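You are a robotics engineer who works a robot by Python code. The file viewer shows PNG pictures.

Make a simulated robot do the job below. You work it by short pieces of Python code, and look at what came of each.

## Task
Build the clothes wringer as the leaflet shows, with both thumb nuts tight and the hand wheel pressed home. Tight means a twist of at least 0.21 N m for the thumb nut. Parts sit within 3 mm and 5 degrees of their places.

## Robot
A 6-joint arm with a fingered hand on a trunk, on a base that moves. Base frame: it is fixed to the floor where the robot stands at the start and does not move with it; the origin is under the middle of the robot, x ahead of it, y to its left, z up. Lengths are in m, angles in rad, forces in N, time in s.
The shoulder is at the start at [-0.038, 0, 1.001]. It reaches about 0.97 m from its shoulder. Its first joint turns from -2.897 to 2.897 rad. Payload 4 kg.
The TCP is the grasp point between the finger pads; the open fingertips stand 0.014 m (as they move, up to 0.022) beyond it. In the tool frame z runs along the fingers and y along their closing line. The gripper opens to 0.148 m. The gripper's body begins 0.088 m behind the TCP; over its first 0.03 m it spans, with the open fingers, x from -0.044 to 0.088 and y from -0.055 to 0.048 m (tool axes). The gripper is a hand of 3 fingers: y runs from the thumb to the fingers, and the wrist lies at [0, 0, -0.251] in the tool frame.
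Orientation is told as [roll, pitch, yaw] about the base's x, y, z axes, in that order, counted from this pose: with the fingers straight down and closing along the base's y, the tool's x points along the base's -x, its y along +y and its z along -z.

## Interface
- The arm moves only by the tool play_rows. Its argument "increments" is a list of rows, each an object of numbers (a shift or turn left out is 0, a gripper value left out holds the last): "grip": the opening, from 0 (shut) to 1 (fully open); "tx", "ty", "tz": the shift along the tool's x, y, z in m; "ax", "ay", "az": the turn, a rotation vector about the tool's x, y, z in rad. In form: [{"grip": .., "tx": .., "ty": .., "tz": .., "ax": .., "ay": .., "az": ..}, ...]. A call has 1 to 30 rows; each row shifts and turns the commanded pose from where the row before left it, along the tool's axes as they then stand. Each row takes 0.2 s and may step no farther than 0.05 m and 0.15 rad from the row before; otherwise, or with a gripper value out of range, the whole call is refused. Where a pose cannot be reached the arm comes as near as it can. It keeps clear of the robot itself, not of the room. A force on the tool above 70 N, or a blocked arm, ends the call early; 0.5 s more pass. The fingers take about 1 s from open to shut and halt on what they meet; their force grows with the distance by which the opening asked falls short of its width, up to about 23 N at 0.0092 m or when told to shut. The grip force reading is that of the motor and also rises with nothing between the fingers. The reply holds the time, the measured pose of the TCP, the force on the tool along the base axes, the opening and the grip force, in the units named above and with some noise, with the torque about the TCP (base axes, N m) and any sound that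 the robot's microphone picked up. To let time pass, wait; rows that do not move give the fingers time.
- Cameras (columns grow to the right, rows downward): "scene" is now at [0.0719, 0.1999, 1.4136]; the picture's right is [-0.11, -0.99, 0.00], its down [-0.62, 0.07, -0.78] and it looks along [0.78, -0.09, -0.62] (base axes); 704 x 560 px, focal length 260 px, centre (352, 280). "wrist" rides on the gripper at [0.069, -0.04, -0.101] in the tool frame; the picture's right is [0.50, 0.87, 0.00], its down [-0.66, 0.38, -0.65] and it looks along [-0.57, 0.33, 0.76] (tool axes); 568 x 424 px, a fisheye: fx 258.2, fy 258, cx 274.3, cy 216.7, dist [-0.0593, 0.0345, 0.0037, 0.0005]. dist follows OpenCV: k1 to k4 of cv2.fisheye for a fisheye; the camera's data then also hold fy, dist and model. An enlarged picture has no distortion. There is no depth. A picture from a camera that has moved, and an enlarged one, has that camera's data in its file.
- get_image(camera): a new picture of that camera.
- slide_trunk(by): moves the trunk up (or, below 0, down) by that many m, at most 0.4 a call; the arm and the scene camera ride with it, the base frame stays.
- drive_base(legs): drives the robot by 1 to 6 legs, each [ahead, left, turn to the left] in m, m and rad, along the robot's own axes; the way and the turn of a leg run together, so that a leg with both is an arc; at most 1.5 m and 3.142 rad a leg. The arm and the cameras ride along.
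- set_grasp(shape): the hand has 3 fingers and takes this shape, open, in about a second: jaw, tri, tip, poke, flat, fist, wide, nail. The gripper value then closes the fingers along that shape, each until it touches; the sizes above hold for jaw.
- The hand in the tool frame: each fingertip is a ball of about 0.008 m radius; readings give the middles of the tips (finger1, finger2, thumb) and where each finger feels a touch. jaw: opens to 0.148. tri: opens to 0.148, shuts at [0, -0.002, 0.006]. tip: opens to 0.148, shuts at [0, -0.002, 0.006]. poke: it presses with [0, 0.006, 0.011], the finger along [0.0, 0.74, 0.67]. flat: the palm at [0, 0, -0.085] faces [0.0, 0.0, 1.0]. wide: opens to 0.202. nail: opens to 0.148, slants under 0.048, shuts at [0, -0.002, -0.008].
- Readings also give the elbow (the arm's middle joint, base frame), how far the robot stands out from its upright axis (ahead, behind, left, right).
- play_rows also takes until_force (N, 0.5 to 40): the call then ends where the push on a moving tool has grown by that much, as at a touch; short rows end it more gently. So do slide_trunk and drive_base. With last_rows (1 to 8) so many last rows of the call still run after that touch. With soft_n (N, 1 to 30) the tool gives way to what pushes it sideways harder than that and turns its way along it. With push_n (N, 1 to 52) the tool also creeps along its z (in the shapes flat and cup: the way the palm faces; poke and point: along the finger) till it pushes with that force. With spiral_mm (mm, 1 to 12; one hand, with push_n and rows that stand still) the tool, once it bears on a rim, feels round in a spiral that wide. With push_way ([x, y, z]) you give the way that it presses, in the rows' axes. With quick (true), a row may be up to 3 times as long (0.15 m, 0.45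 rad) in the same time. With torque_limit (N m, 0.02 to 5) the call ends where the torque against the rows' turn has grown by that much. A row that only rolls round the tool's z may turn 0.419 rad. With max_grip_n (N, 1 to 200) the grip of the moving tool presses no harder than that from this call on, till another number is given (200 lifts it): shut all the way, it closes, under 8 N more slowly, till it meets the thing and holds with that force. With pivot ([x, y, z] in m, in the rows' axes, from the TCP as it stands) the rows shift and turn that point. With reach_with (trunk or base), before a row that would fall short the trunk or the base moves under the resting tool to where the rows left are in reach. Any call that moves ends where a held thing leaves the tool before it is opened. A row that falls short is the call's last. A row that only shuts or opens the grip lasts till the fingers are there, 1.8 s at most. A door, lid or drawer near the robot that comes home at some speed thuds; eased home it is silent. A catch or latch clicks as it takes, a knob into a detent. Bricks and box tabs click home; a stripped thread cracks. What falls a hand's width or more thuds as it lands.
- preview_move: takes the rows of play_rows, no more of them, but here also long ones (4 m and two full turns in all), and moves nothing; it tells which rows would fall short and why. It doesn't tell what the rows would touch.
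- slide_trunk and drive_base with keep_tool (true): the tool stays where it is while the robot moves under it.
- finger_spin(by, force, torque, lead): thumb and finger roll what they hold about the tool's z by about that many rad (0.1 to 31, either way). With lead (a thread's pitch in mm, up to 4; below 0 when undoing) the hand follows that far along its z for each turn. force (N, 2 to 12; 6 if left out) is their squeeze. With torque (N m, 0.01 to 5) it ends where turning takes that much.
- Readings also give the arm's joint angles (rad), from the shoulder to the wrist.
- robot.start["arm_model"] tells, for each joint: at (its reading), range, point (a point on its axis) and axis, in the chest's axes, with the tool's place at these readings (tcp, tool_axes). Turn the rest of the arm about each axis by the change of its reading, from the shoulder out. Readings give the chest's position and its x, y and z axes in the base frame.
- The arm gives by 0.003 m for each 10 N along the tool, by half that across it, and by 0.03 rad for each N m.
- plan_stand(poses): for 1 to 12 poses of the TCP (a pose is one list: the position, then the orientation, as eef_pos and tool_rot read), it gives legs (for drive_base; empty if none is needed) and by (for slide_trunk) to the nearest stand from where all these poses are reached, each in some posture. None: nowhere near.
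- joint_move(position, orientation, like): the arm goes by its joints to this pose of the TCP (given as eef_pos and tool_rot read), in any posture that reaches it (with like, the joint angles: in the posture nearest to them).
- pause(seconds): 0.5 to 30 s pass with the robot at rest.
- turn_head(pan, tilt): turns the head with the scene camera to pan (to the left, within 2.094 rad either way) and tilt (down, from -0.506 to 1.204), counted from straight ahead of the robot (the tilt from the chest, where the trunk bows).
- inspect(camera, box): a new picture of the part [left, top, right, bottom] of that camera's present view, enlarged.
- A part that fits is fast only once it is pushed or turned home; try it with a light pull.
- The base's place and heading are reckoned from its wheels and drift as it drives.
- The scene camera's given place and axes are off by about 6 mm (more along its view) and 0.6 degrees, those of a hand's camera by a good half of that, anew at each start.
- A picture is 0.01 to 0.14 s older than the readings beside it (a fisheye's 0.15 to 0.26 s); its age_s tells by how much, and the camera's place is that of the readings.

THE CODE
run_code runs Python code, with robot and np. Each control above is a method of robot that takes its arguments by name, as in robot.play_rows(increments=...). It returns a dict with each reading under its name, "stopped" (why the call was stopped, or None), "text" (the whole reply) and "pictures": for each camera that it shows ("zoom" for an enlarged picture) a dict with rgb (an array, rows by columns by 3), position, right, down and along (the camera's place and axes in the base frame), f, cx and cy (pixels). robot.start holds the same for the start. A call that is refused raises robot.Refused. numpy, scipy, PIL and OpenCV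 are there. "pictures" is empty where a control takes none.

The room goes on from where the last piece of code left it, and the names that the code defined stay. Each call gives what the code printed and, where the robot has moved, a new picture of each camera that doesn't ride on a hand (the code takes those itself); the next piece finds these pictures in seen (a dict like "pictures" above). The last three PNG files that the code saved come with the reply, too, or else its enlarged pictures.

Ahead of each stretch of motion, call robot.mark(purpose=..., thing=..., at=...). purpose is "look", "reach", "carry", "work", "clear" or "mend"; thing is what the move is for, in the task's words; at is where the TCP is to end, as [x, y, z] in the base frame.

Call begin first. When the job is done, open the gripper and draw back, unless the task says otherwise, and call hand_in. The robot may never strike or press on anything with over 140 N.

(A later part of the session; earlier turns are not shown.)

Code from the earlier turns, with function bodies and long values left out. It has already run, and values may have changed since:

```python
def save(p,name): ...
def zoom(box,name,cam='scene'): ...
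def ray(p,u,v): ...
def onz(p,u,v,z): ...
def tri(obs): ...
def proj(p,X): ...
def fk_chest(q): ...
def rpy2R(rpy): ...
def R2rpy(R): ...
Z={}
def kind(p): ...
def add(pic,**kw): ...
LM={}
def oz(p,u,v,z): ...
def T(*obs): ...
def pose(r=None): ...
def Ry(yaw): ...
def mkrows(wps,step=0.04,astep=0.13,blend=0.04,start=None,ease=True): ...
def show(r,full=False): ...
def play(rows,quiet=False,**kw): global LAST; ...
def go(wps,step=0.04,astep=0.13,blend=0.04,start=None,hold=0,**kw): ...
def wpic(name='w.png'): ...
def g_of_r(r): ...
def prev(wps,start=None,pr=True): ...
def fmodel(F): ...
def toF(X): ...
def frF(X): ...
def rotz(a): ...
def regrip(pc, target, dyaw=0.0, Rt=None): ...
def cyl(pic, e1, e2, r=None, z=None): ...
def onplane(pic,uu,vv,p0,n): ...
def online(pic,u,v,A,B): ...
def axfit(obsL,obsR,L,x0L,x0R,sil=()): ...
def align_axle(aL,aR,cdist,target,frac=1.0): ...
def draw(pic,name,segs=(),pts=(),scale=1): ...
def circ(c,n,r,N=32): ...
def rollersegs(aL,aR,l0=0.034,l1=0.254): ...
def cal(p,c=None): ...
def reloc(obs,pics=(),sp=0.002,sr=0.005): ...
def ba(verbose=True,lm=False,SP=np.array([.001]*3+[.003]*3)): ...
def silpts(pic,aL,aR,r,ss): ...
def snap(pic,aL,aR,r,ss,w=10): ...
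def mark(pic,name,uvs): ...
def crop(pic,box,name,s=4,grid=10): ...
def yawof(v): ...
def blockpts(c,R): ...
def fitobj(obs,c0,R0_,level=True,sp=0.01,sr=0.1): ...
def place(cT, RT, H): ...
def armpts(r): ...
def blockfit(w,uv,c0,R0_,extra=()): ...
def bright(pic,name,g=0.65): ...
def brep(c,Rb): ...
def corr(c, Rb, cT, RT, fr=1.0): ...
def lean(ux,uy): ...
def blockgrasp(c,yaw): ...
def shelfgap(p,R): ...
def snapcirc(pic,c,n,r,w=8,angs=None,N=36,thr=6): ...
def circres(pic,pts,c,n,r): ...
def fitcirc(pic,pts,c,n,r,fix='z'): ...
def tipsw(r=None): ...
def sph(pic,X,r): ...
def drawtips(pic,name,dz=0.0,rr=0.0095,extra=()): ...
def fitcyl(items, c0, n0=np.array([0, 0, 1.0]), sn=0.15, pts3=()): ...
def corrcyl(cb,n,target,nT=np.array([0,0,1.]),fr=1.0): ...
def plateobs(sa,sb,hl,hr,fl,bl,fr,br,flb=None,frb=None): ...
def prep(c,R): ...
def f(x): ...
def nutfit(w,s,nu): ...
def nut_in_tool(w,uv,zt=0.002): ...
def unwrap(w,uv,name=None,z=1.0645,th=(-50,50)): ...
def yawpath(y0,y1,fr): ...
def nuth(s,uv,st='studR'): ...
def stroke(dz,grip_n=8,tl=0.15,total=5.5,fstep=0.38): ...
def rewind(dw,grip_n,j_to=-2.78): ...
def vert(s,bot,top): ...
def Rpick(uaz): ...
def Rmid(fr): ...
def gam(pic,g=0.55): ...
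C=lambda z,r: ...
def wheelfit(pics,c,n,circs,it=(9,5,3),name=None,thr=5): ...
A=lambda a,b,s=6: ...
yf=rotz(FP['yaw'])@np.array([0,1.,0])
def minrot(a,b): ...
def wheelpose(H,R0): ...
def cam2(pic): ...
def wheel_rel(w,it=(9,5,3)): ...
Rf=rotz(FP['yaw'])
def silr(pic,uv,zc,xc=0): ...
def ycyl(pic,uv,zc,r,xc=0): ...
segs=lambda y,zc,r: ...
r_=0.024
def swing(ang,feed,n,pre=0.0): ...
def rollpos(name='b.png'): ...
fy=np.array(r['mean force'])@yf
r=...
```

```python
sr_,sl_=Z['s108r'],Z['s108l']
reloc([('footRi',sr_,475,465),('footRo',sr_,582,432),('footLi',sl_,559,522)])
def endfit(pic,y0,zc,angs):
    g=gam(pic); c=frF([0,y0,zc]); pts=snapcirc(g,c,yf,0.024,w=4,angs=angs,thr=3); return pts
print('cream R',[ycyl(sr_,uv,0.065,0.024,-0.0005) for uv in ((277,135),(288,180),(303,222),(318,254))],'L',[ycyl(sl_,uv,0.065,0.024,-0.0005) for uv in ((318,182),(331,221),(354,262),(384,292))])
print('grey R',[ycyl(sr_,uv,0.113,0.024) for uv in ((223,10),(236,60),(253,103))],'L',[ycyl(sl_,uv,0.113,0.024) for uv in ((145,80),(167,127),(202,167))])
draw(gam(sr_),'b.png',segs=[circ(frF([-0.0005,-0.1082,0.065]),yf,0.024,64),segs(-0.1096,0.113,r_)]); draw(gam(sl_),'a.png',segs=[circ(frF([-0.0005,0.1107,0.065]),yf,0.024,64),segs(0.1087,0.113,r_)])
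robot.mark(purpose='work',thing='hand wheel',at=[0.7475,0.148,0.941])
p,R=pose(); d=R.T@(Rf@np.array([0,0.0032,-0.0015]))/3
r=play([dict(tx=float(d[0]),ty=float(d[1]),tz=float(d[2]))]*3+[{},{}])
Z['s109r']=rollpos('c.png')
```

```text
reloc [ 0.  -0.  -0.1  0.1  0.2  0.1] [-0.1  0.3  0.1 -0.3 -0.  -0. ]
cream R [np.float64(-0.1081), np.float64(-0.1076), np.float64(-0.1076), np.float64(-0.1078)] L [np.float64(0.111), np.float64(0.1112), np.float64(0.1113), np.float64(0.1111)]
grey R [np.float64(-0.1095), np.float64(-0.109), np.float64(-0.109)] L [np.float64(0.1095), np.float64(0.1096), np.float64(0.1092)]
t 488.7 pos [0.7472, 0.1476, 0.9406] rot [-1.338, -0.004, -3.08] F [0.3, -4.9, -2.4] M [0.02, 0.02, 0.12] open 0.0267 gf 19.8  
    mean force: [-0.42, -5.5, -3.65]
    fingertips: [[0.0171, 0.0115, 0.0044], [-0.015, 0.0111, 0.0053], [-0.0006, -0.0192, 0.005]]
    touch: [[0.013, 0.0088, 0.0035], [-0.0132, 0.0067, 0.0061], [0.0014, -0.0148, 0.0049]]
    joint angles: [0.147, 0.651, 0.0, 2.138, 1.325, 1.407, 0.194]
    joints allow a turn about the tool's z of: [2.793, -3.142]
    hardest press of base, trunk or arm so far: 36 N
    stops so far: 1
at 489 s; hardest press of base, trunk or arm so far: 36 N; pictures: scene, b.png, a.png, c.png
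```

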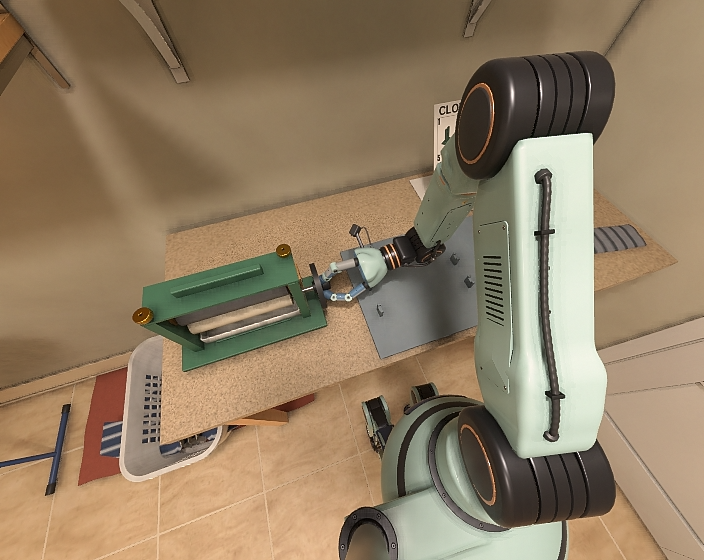

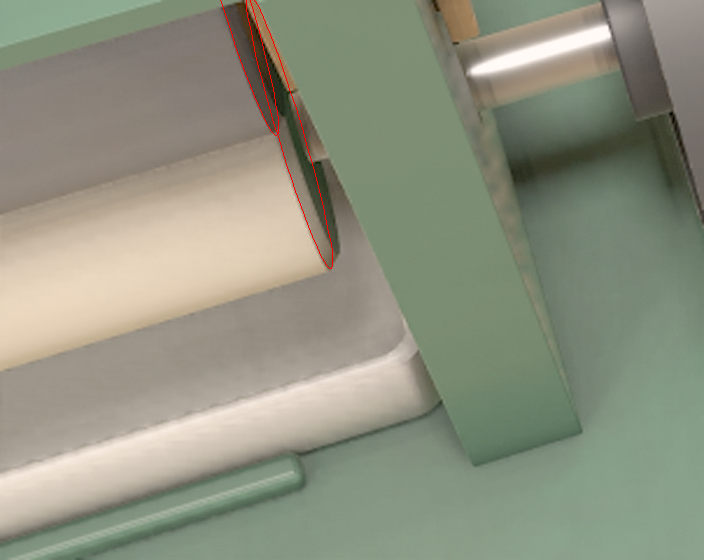

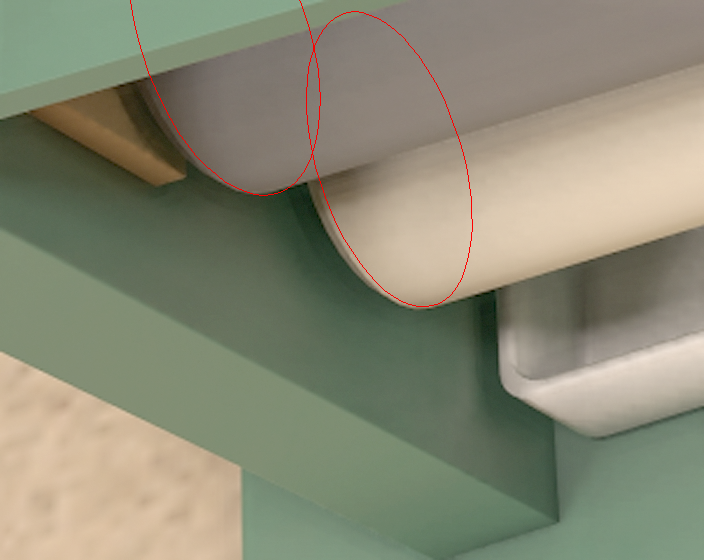

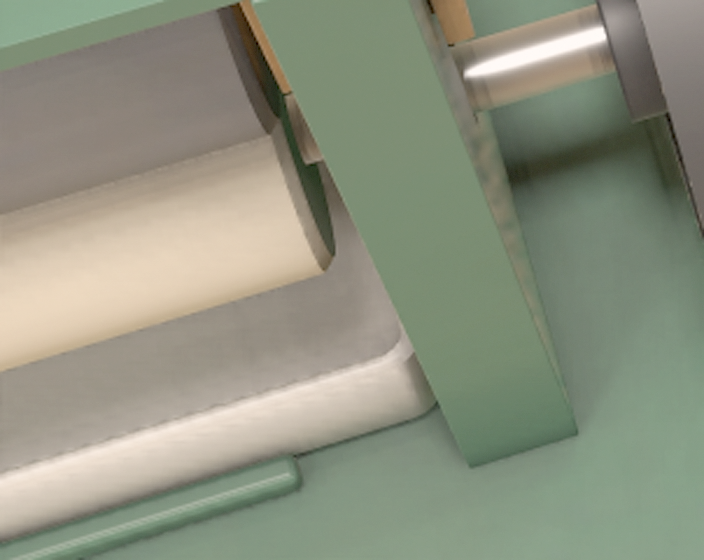

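```python
robot.mark(purpose='clear',thing='hand wheel',at=[0.735,-0.02,1.08])
p,R=pose(); d=R.T@(Rf@np.array([0,-0.0015,-0.0005]))
r=play([dict(tx=float(d[0]),ty=float(d[1]),tz=float(d[2]),grip=0.27),{},{},{}])
Z['w110']=zoom([164,85,384,305],'a.png','wrist'); bright(Z['w110'],'a.png',0.55)
```

```text
t 490.0 pos [0.7471, 0.1478, 0.9398] rot [-1.342, -0.002, -3.083] F [0.3, -0.9, 0.0] M [-0.02, 0.0, 0.04] open 0.0435 gf 0.1  
    mean force: [0.3, -1.95, 0.15]
    fingertips: [[0.024, 0.0141, 0.0053], [-0.0264, 0.0152, 0.005], [0.0002, -0.0278, 0.0056]]
    touch: [-, [-0.0281, 0.0119, 0.015], -]
    joint angles: [0.147, 0.651, 0.0, 2.14, 1.328, 1.405, 0.192]
    joints allow a turn about the tool's z of: [2.793, -3.142]
    hardest press of base, trunk or arm so far: 36 N
    stops so far: 1
at 490 s; hardest press of base, trunk or arm so far: 36 N; pictures: scene, a.png
```

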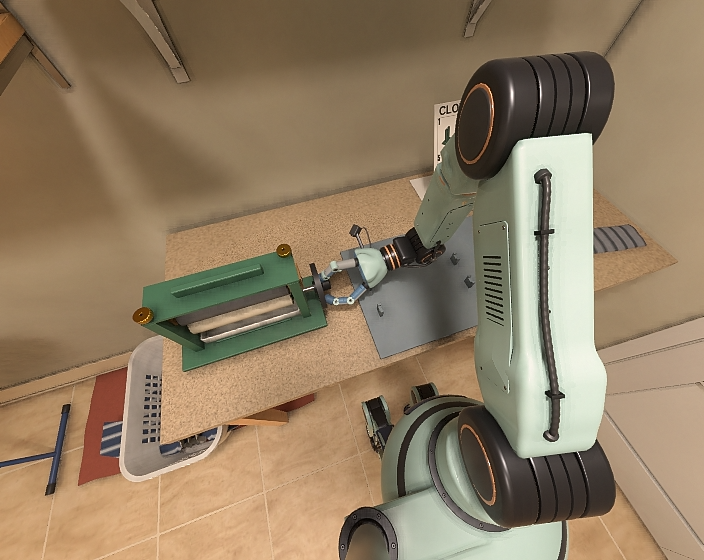

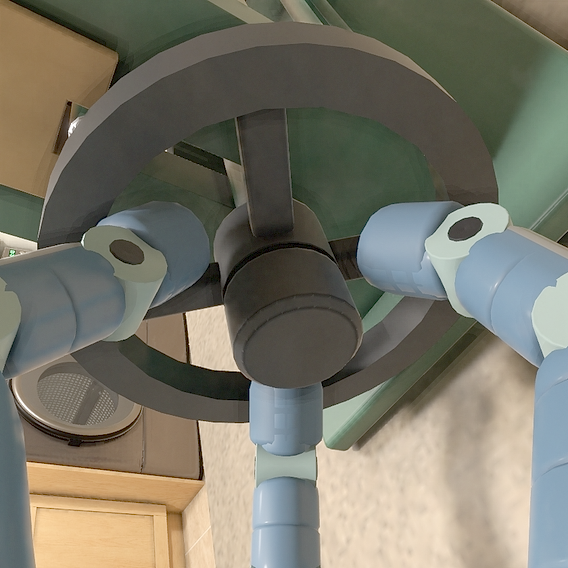

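```python
p,R=pose()
wps=[(p-0.042*yf+[0,0,0.001],R,0.29),([0.748,0.05,1.0],Rmid(0.9),0.5),([0.735,-0.02,1.08],Rmid(0.6),1.0)]
prev(wps)
r=go(wps,step=0.022,astep=0.1,blend=0.012,hold=2)
Z['s111f']=zoom([125,225,355,385],'a.png'); bright(Z['s111f'],'a.png',0.8)
Z['s111r']=rollpos('b.png')
Z['s111b']=zoom([295,255,355,312],'c.png'); bright(Z['s111b'],'c.png',0.6)
```

```text
every row is in reach
t 492.9 pos [0.7354, -0.0175, 1.0819] rot [-0.676, 0.001, -3.072] F [0.6, -0.5, 0.2] M [-0.01, 0.0, -0.02] open 0.1465 gf 0.1  
    mean force: [-0.41, 0.3, -0.16]
    fingertips: [[0.0695, 0.0412, 0.0057], [-0.0716, 0.0409, 0.0058], [0.0002, -0.0817, 0.0056]]
    joint angles: [0.38, 0.045, 0.0, 2.033, 0.675, 1.332, 0.805]
    joints allow a turn about the tool's z of: [2.094, -3.665]
    hardest press of base, trunk or arm so far: 36 N
    stops so far: 1
   err mm [0.4 2.5 1.9] rot mrad [-4.6 -1.3 -1. ]
at 493 s; hardest press of base, trunk or arm so far: 36 N; pictures: scene, a.png, b.png, c.png
```

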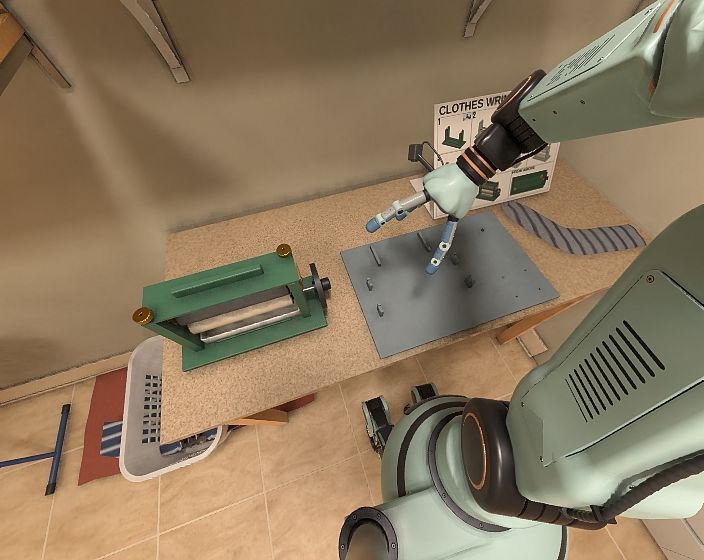

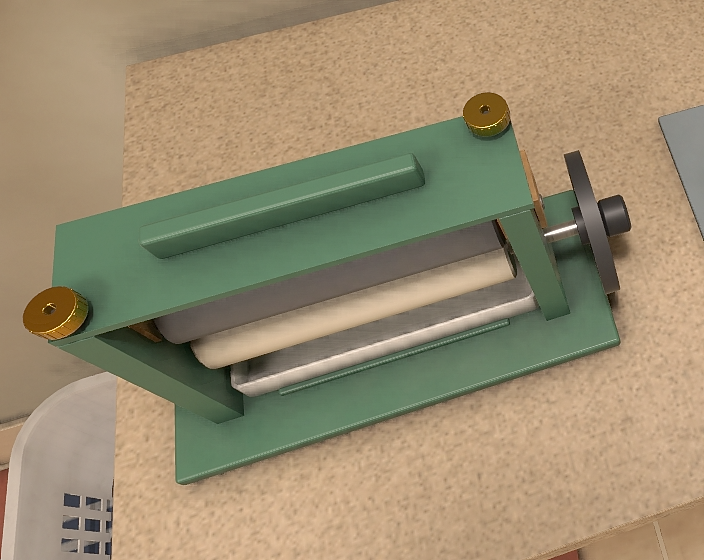

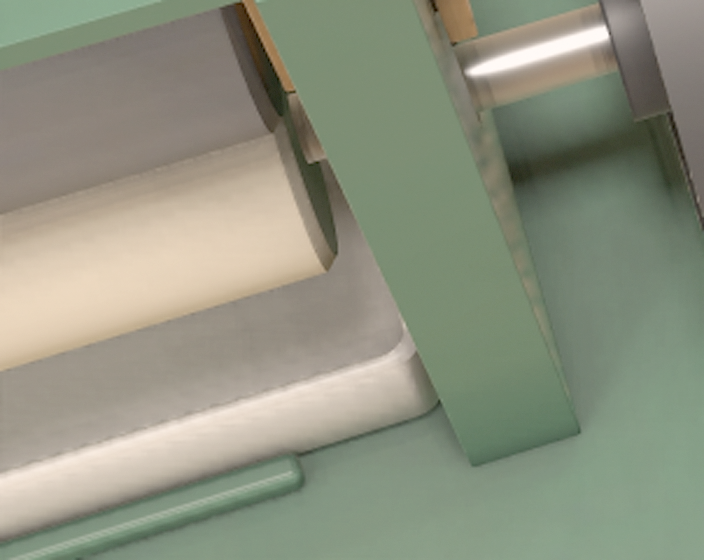

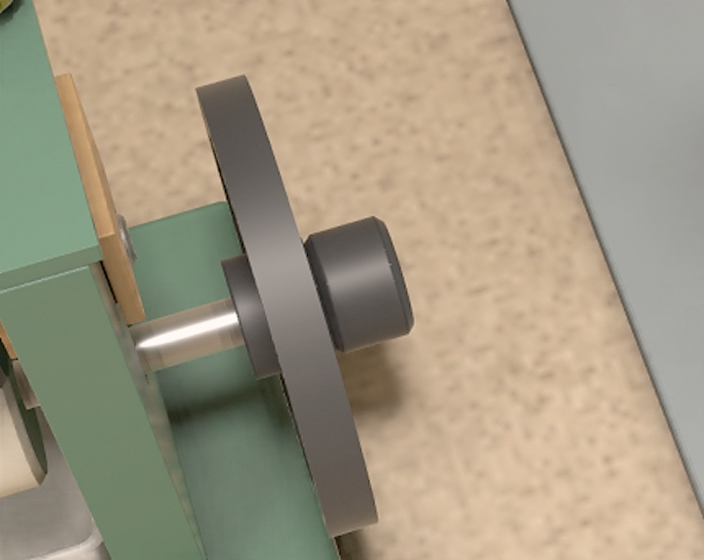

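```python
zl=zoom([470,165,555,210],'a.png'); bright(zl,'a.png',0.8)
sa=zoom([115,270,195,350],'b.png'); sb=zoom([245,225,325,305],'c.png')
pts=[frF([sx*0.0398,sy*0.1403,0.1783]) for sx in(-1,1) for sy in(-1,1)]
nuts=[circ(LM[k]+[0,0,0.0042],[0,0,1],0.014) for k in('studL','studR')]
outline=[[pts[0],pts[1],pts[3],pts[2],pts[0]]]
draw(gam(sa,0.8),'b.png',segs=outline+nuts); draw(gam(sb,0.8),'c.png',segs=outline+nuts)
s=Z['s111b']; c0=frF([0,-0.1795,0.065])
cw,nw=wheelfit([s],c0,-yf,[[(-0.012,0.0563,A(-170,170,8)),(0,0.0563,A(-85,85,8))]],it=(6,4,3)); print(toF(cw-0.0174*nw).round(4),(Rf.T@nw).round(3))
bright(zl,'a.png',0.8); draw(gam(sa,0.8),'b.png',segs=outline+nuts); draw(gam(sb,0.8),'c.png',segs=outline+nuts)
```

```text
wheel c [0.4501 0.099  1.4747] n [ 0.5111  0.0202 -0.8593] in tool c [-0.2762 -0.3521 -0.2215] n [0.51  0.55  0.661] tilt deg 131.4 res 0.0 2
[-0.3119 -0.2178  0.6201] [ 0.511 -0.016 -0.859]
at 493 s; hardest press of base, trunk or arm so far: 36 N; pictures: a.png, b.png, c.png
```

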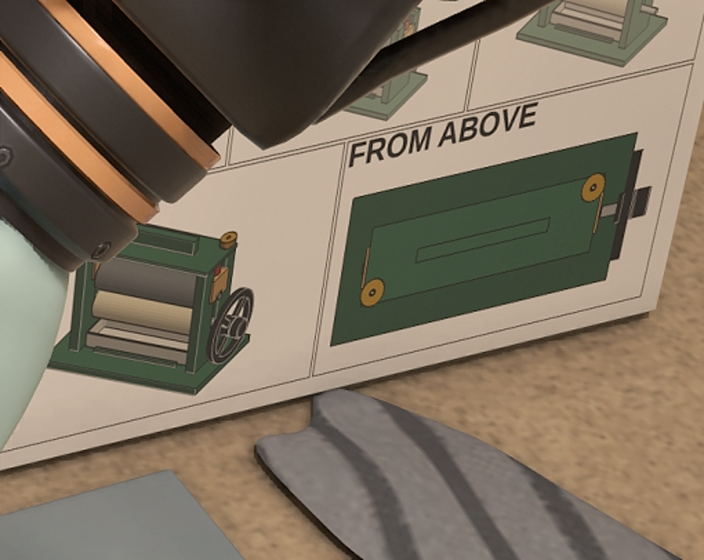

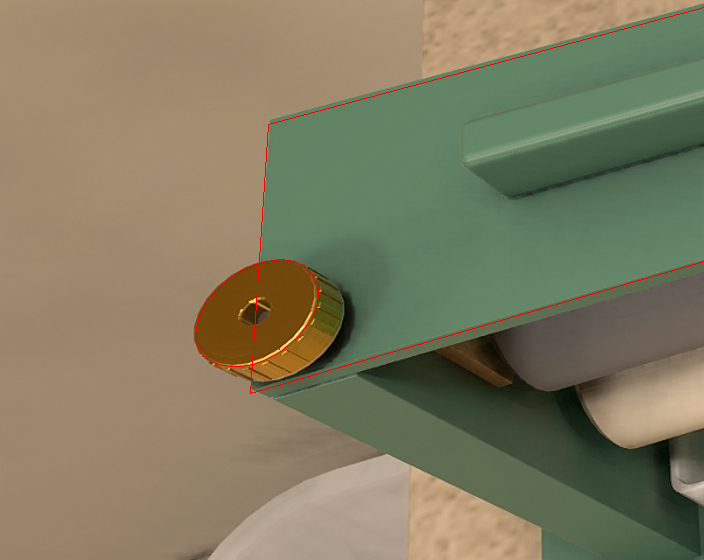

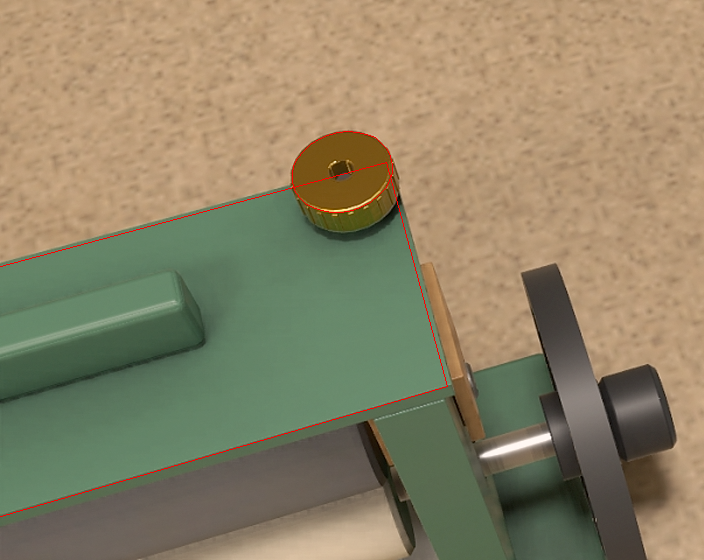

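```python
s=Z['s111b']
segs_=[circ(frF([-0.0005,y,0.065]),yf,r,64) for y,r in ((-0.1618,0.015),(-0.1672,0.0563),(-0.1792,0.0563),(-0.2004,0.0135))]
draw(gam(s,0.6),'a.png',segs=segs_)
```

```text
at 493 s; hardest press of base, trunk or arm so far: 36 N; pictures: a.png
```

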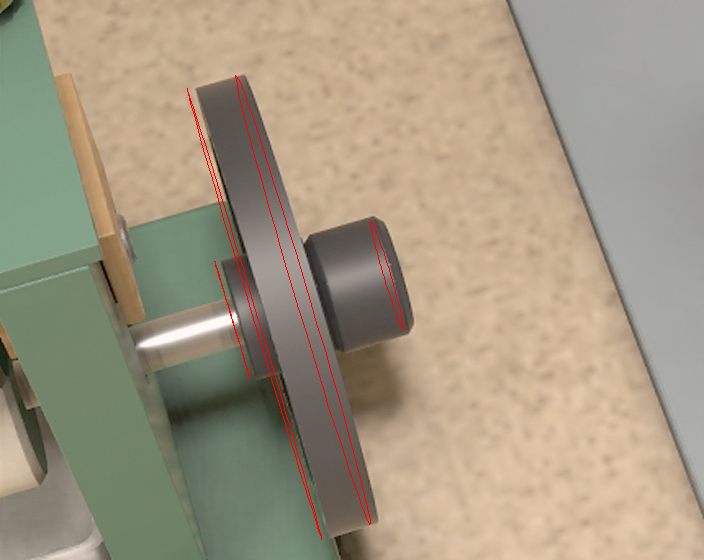

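Request:
hand_in()

```text
Handed in.
```

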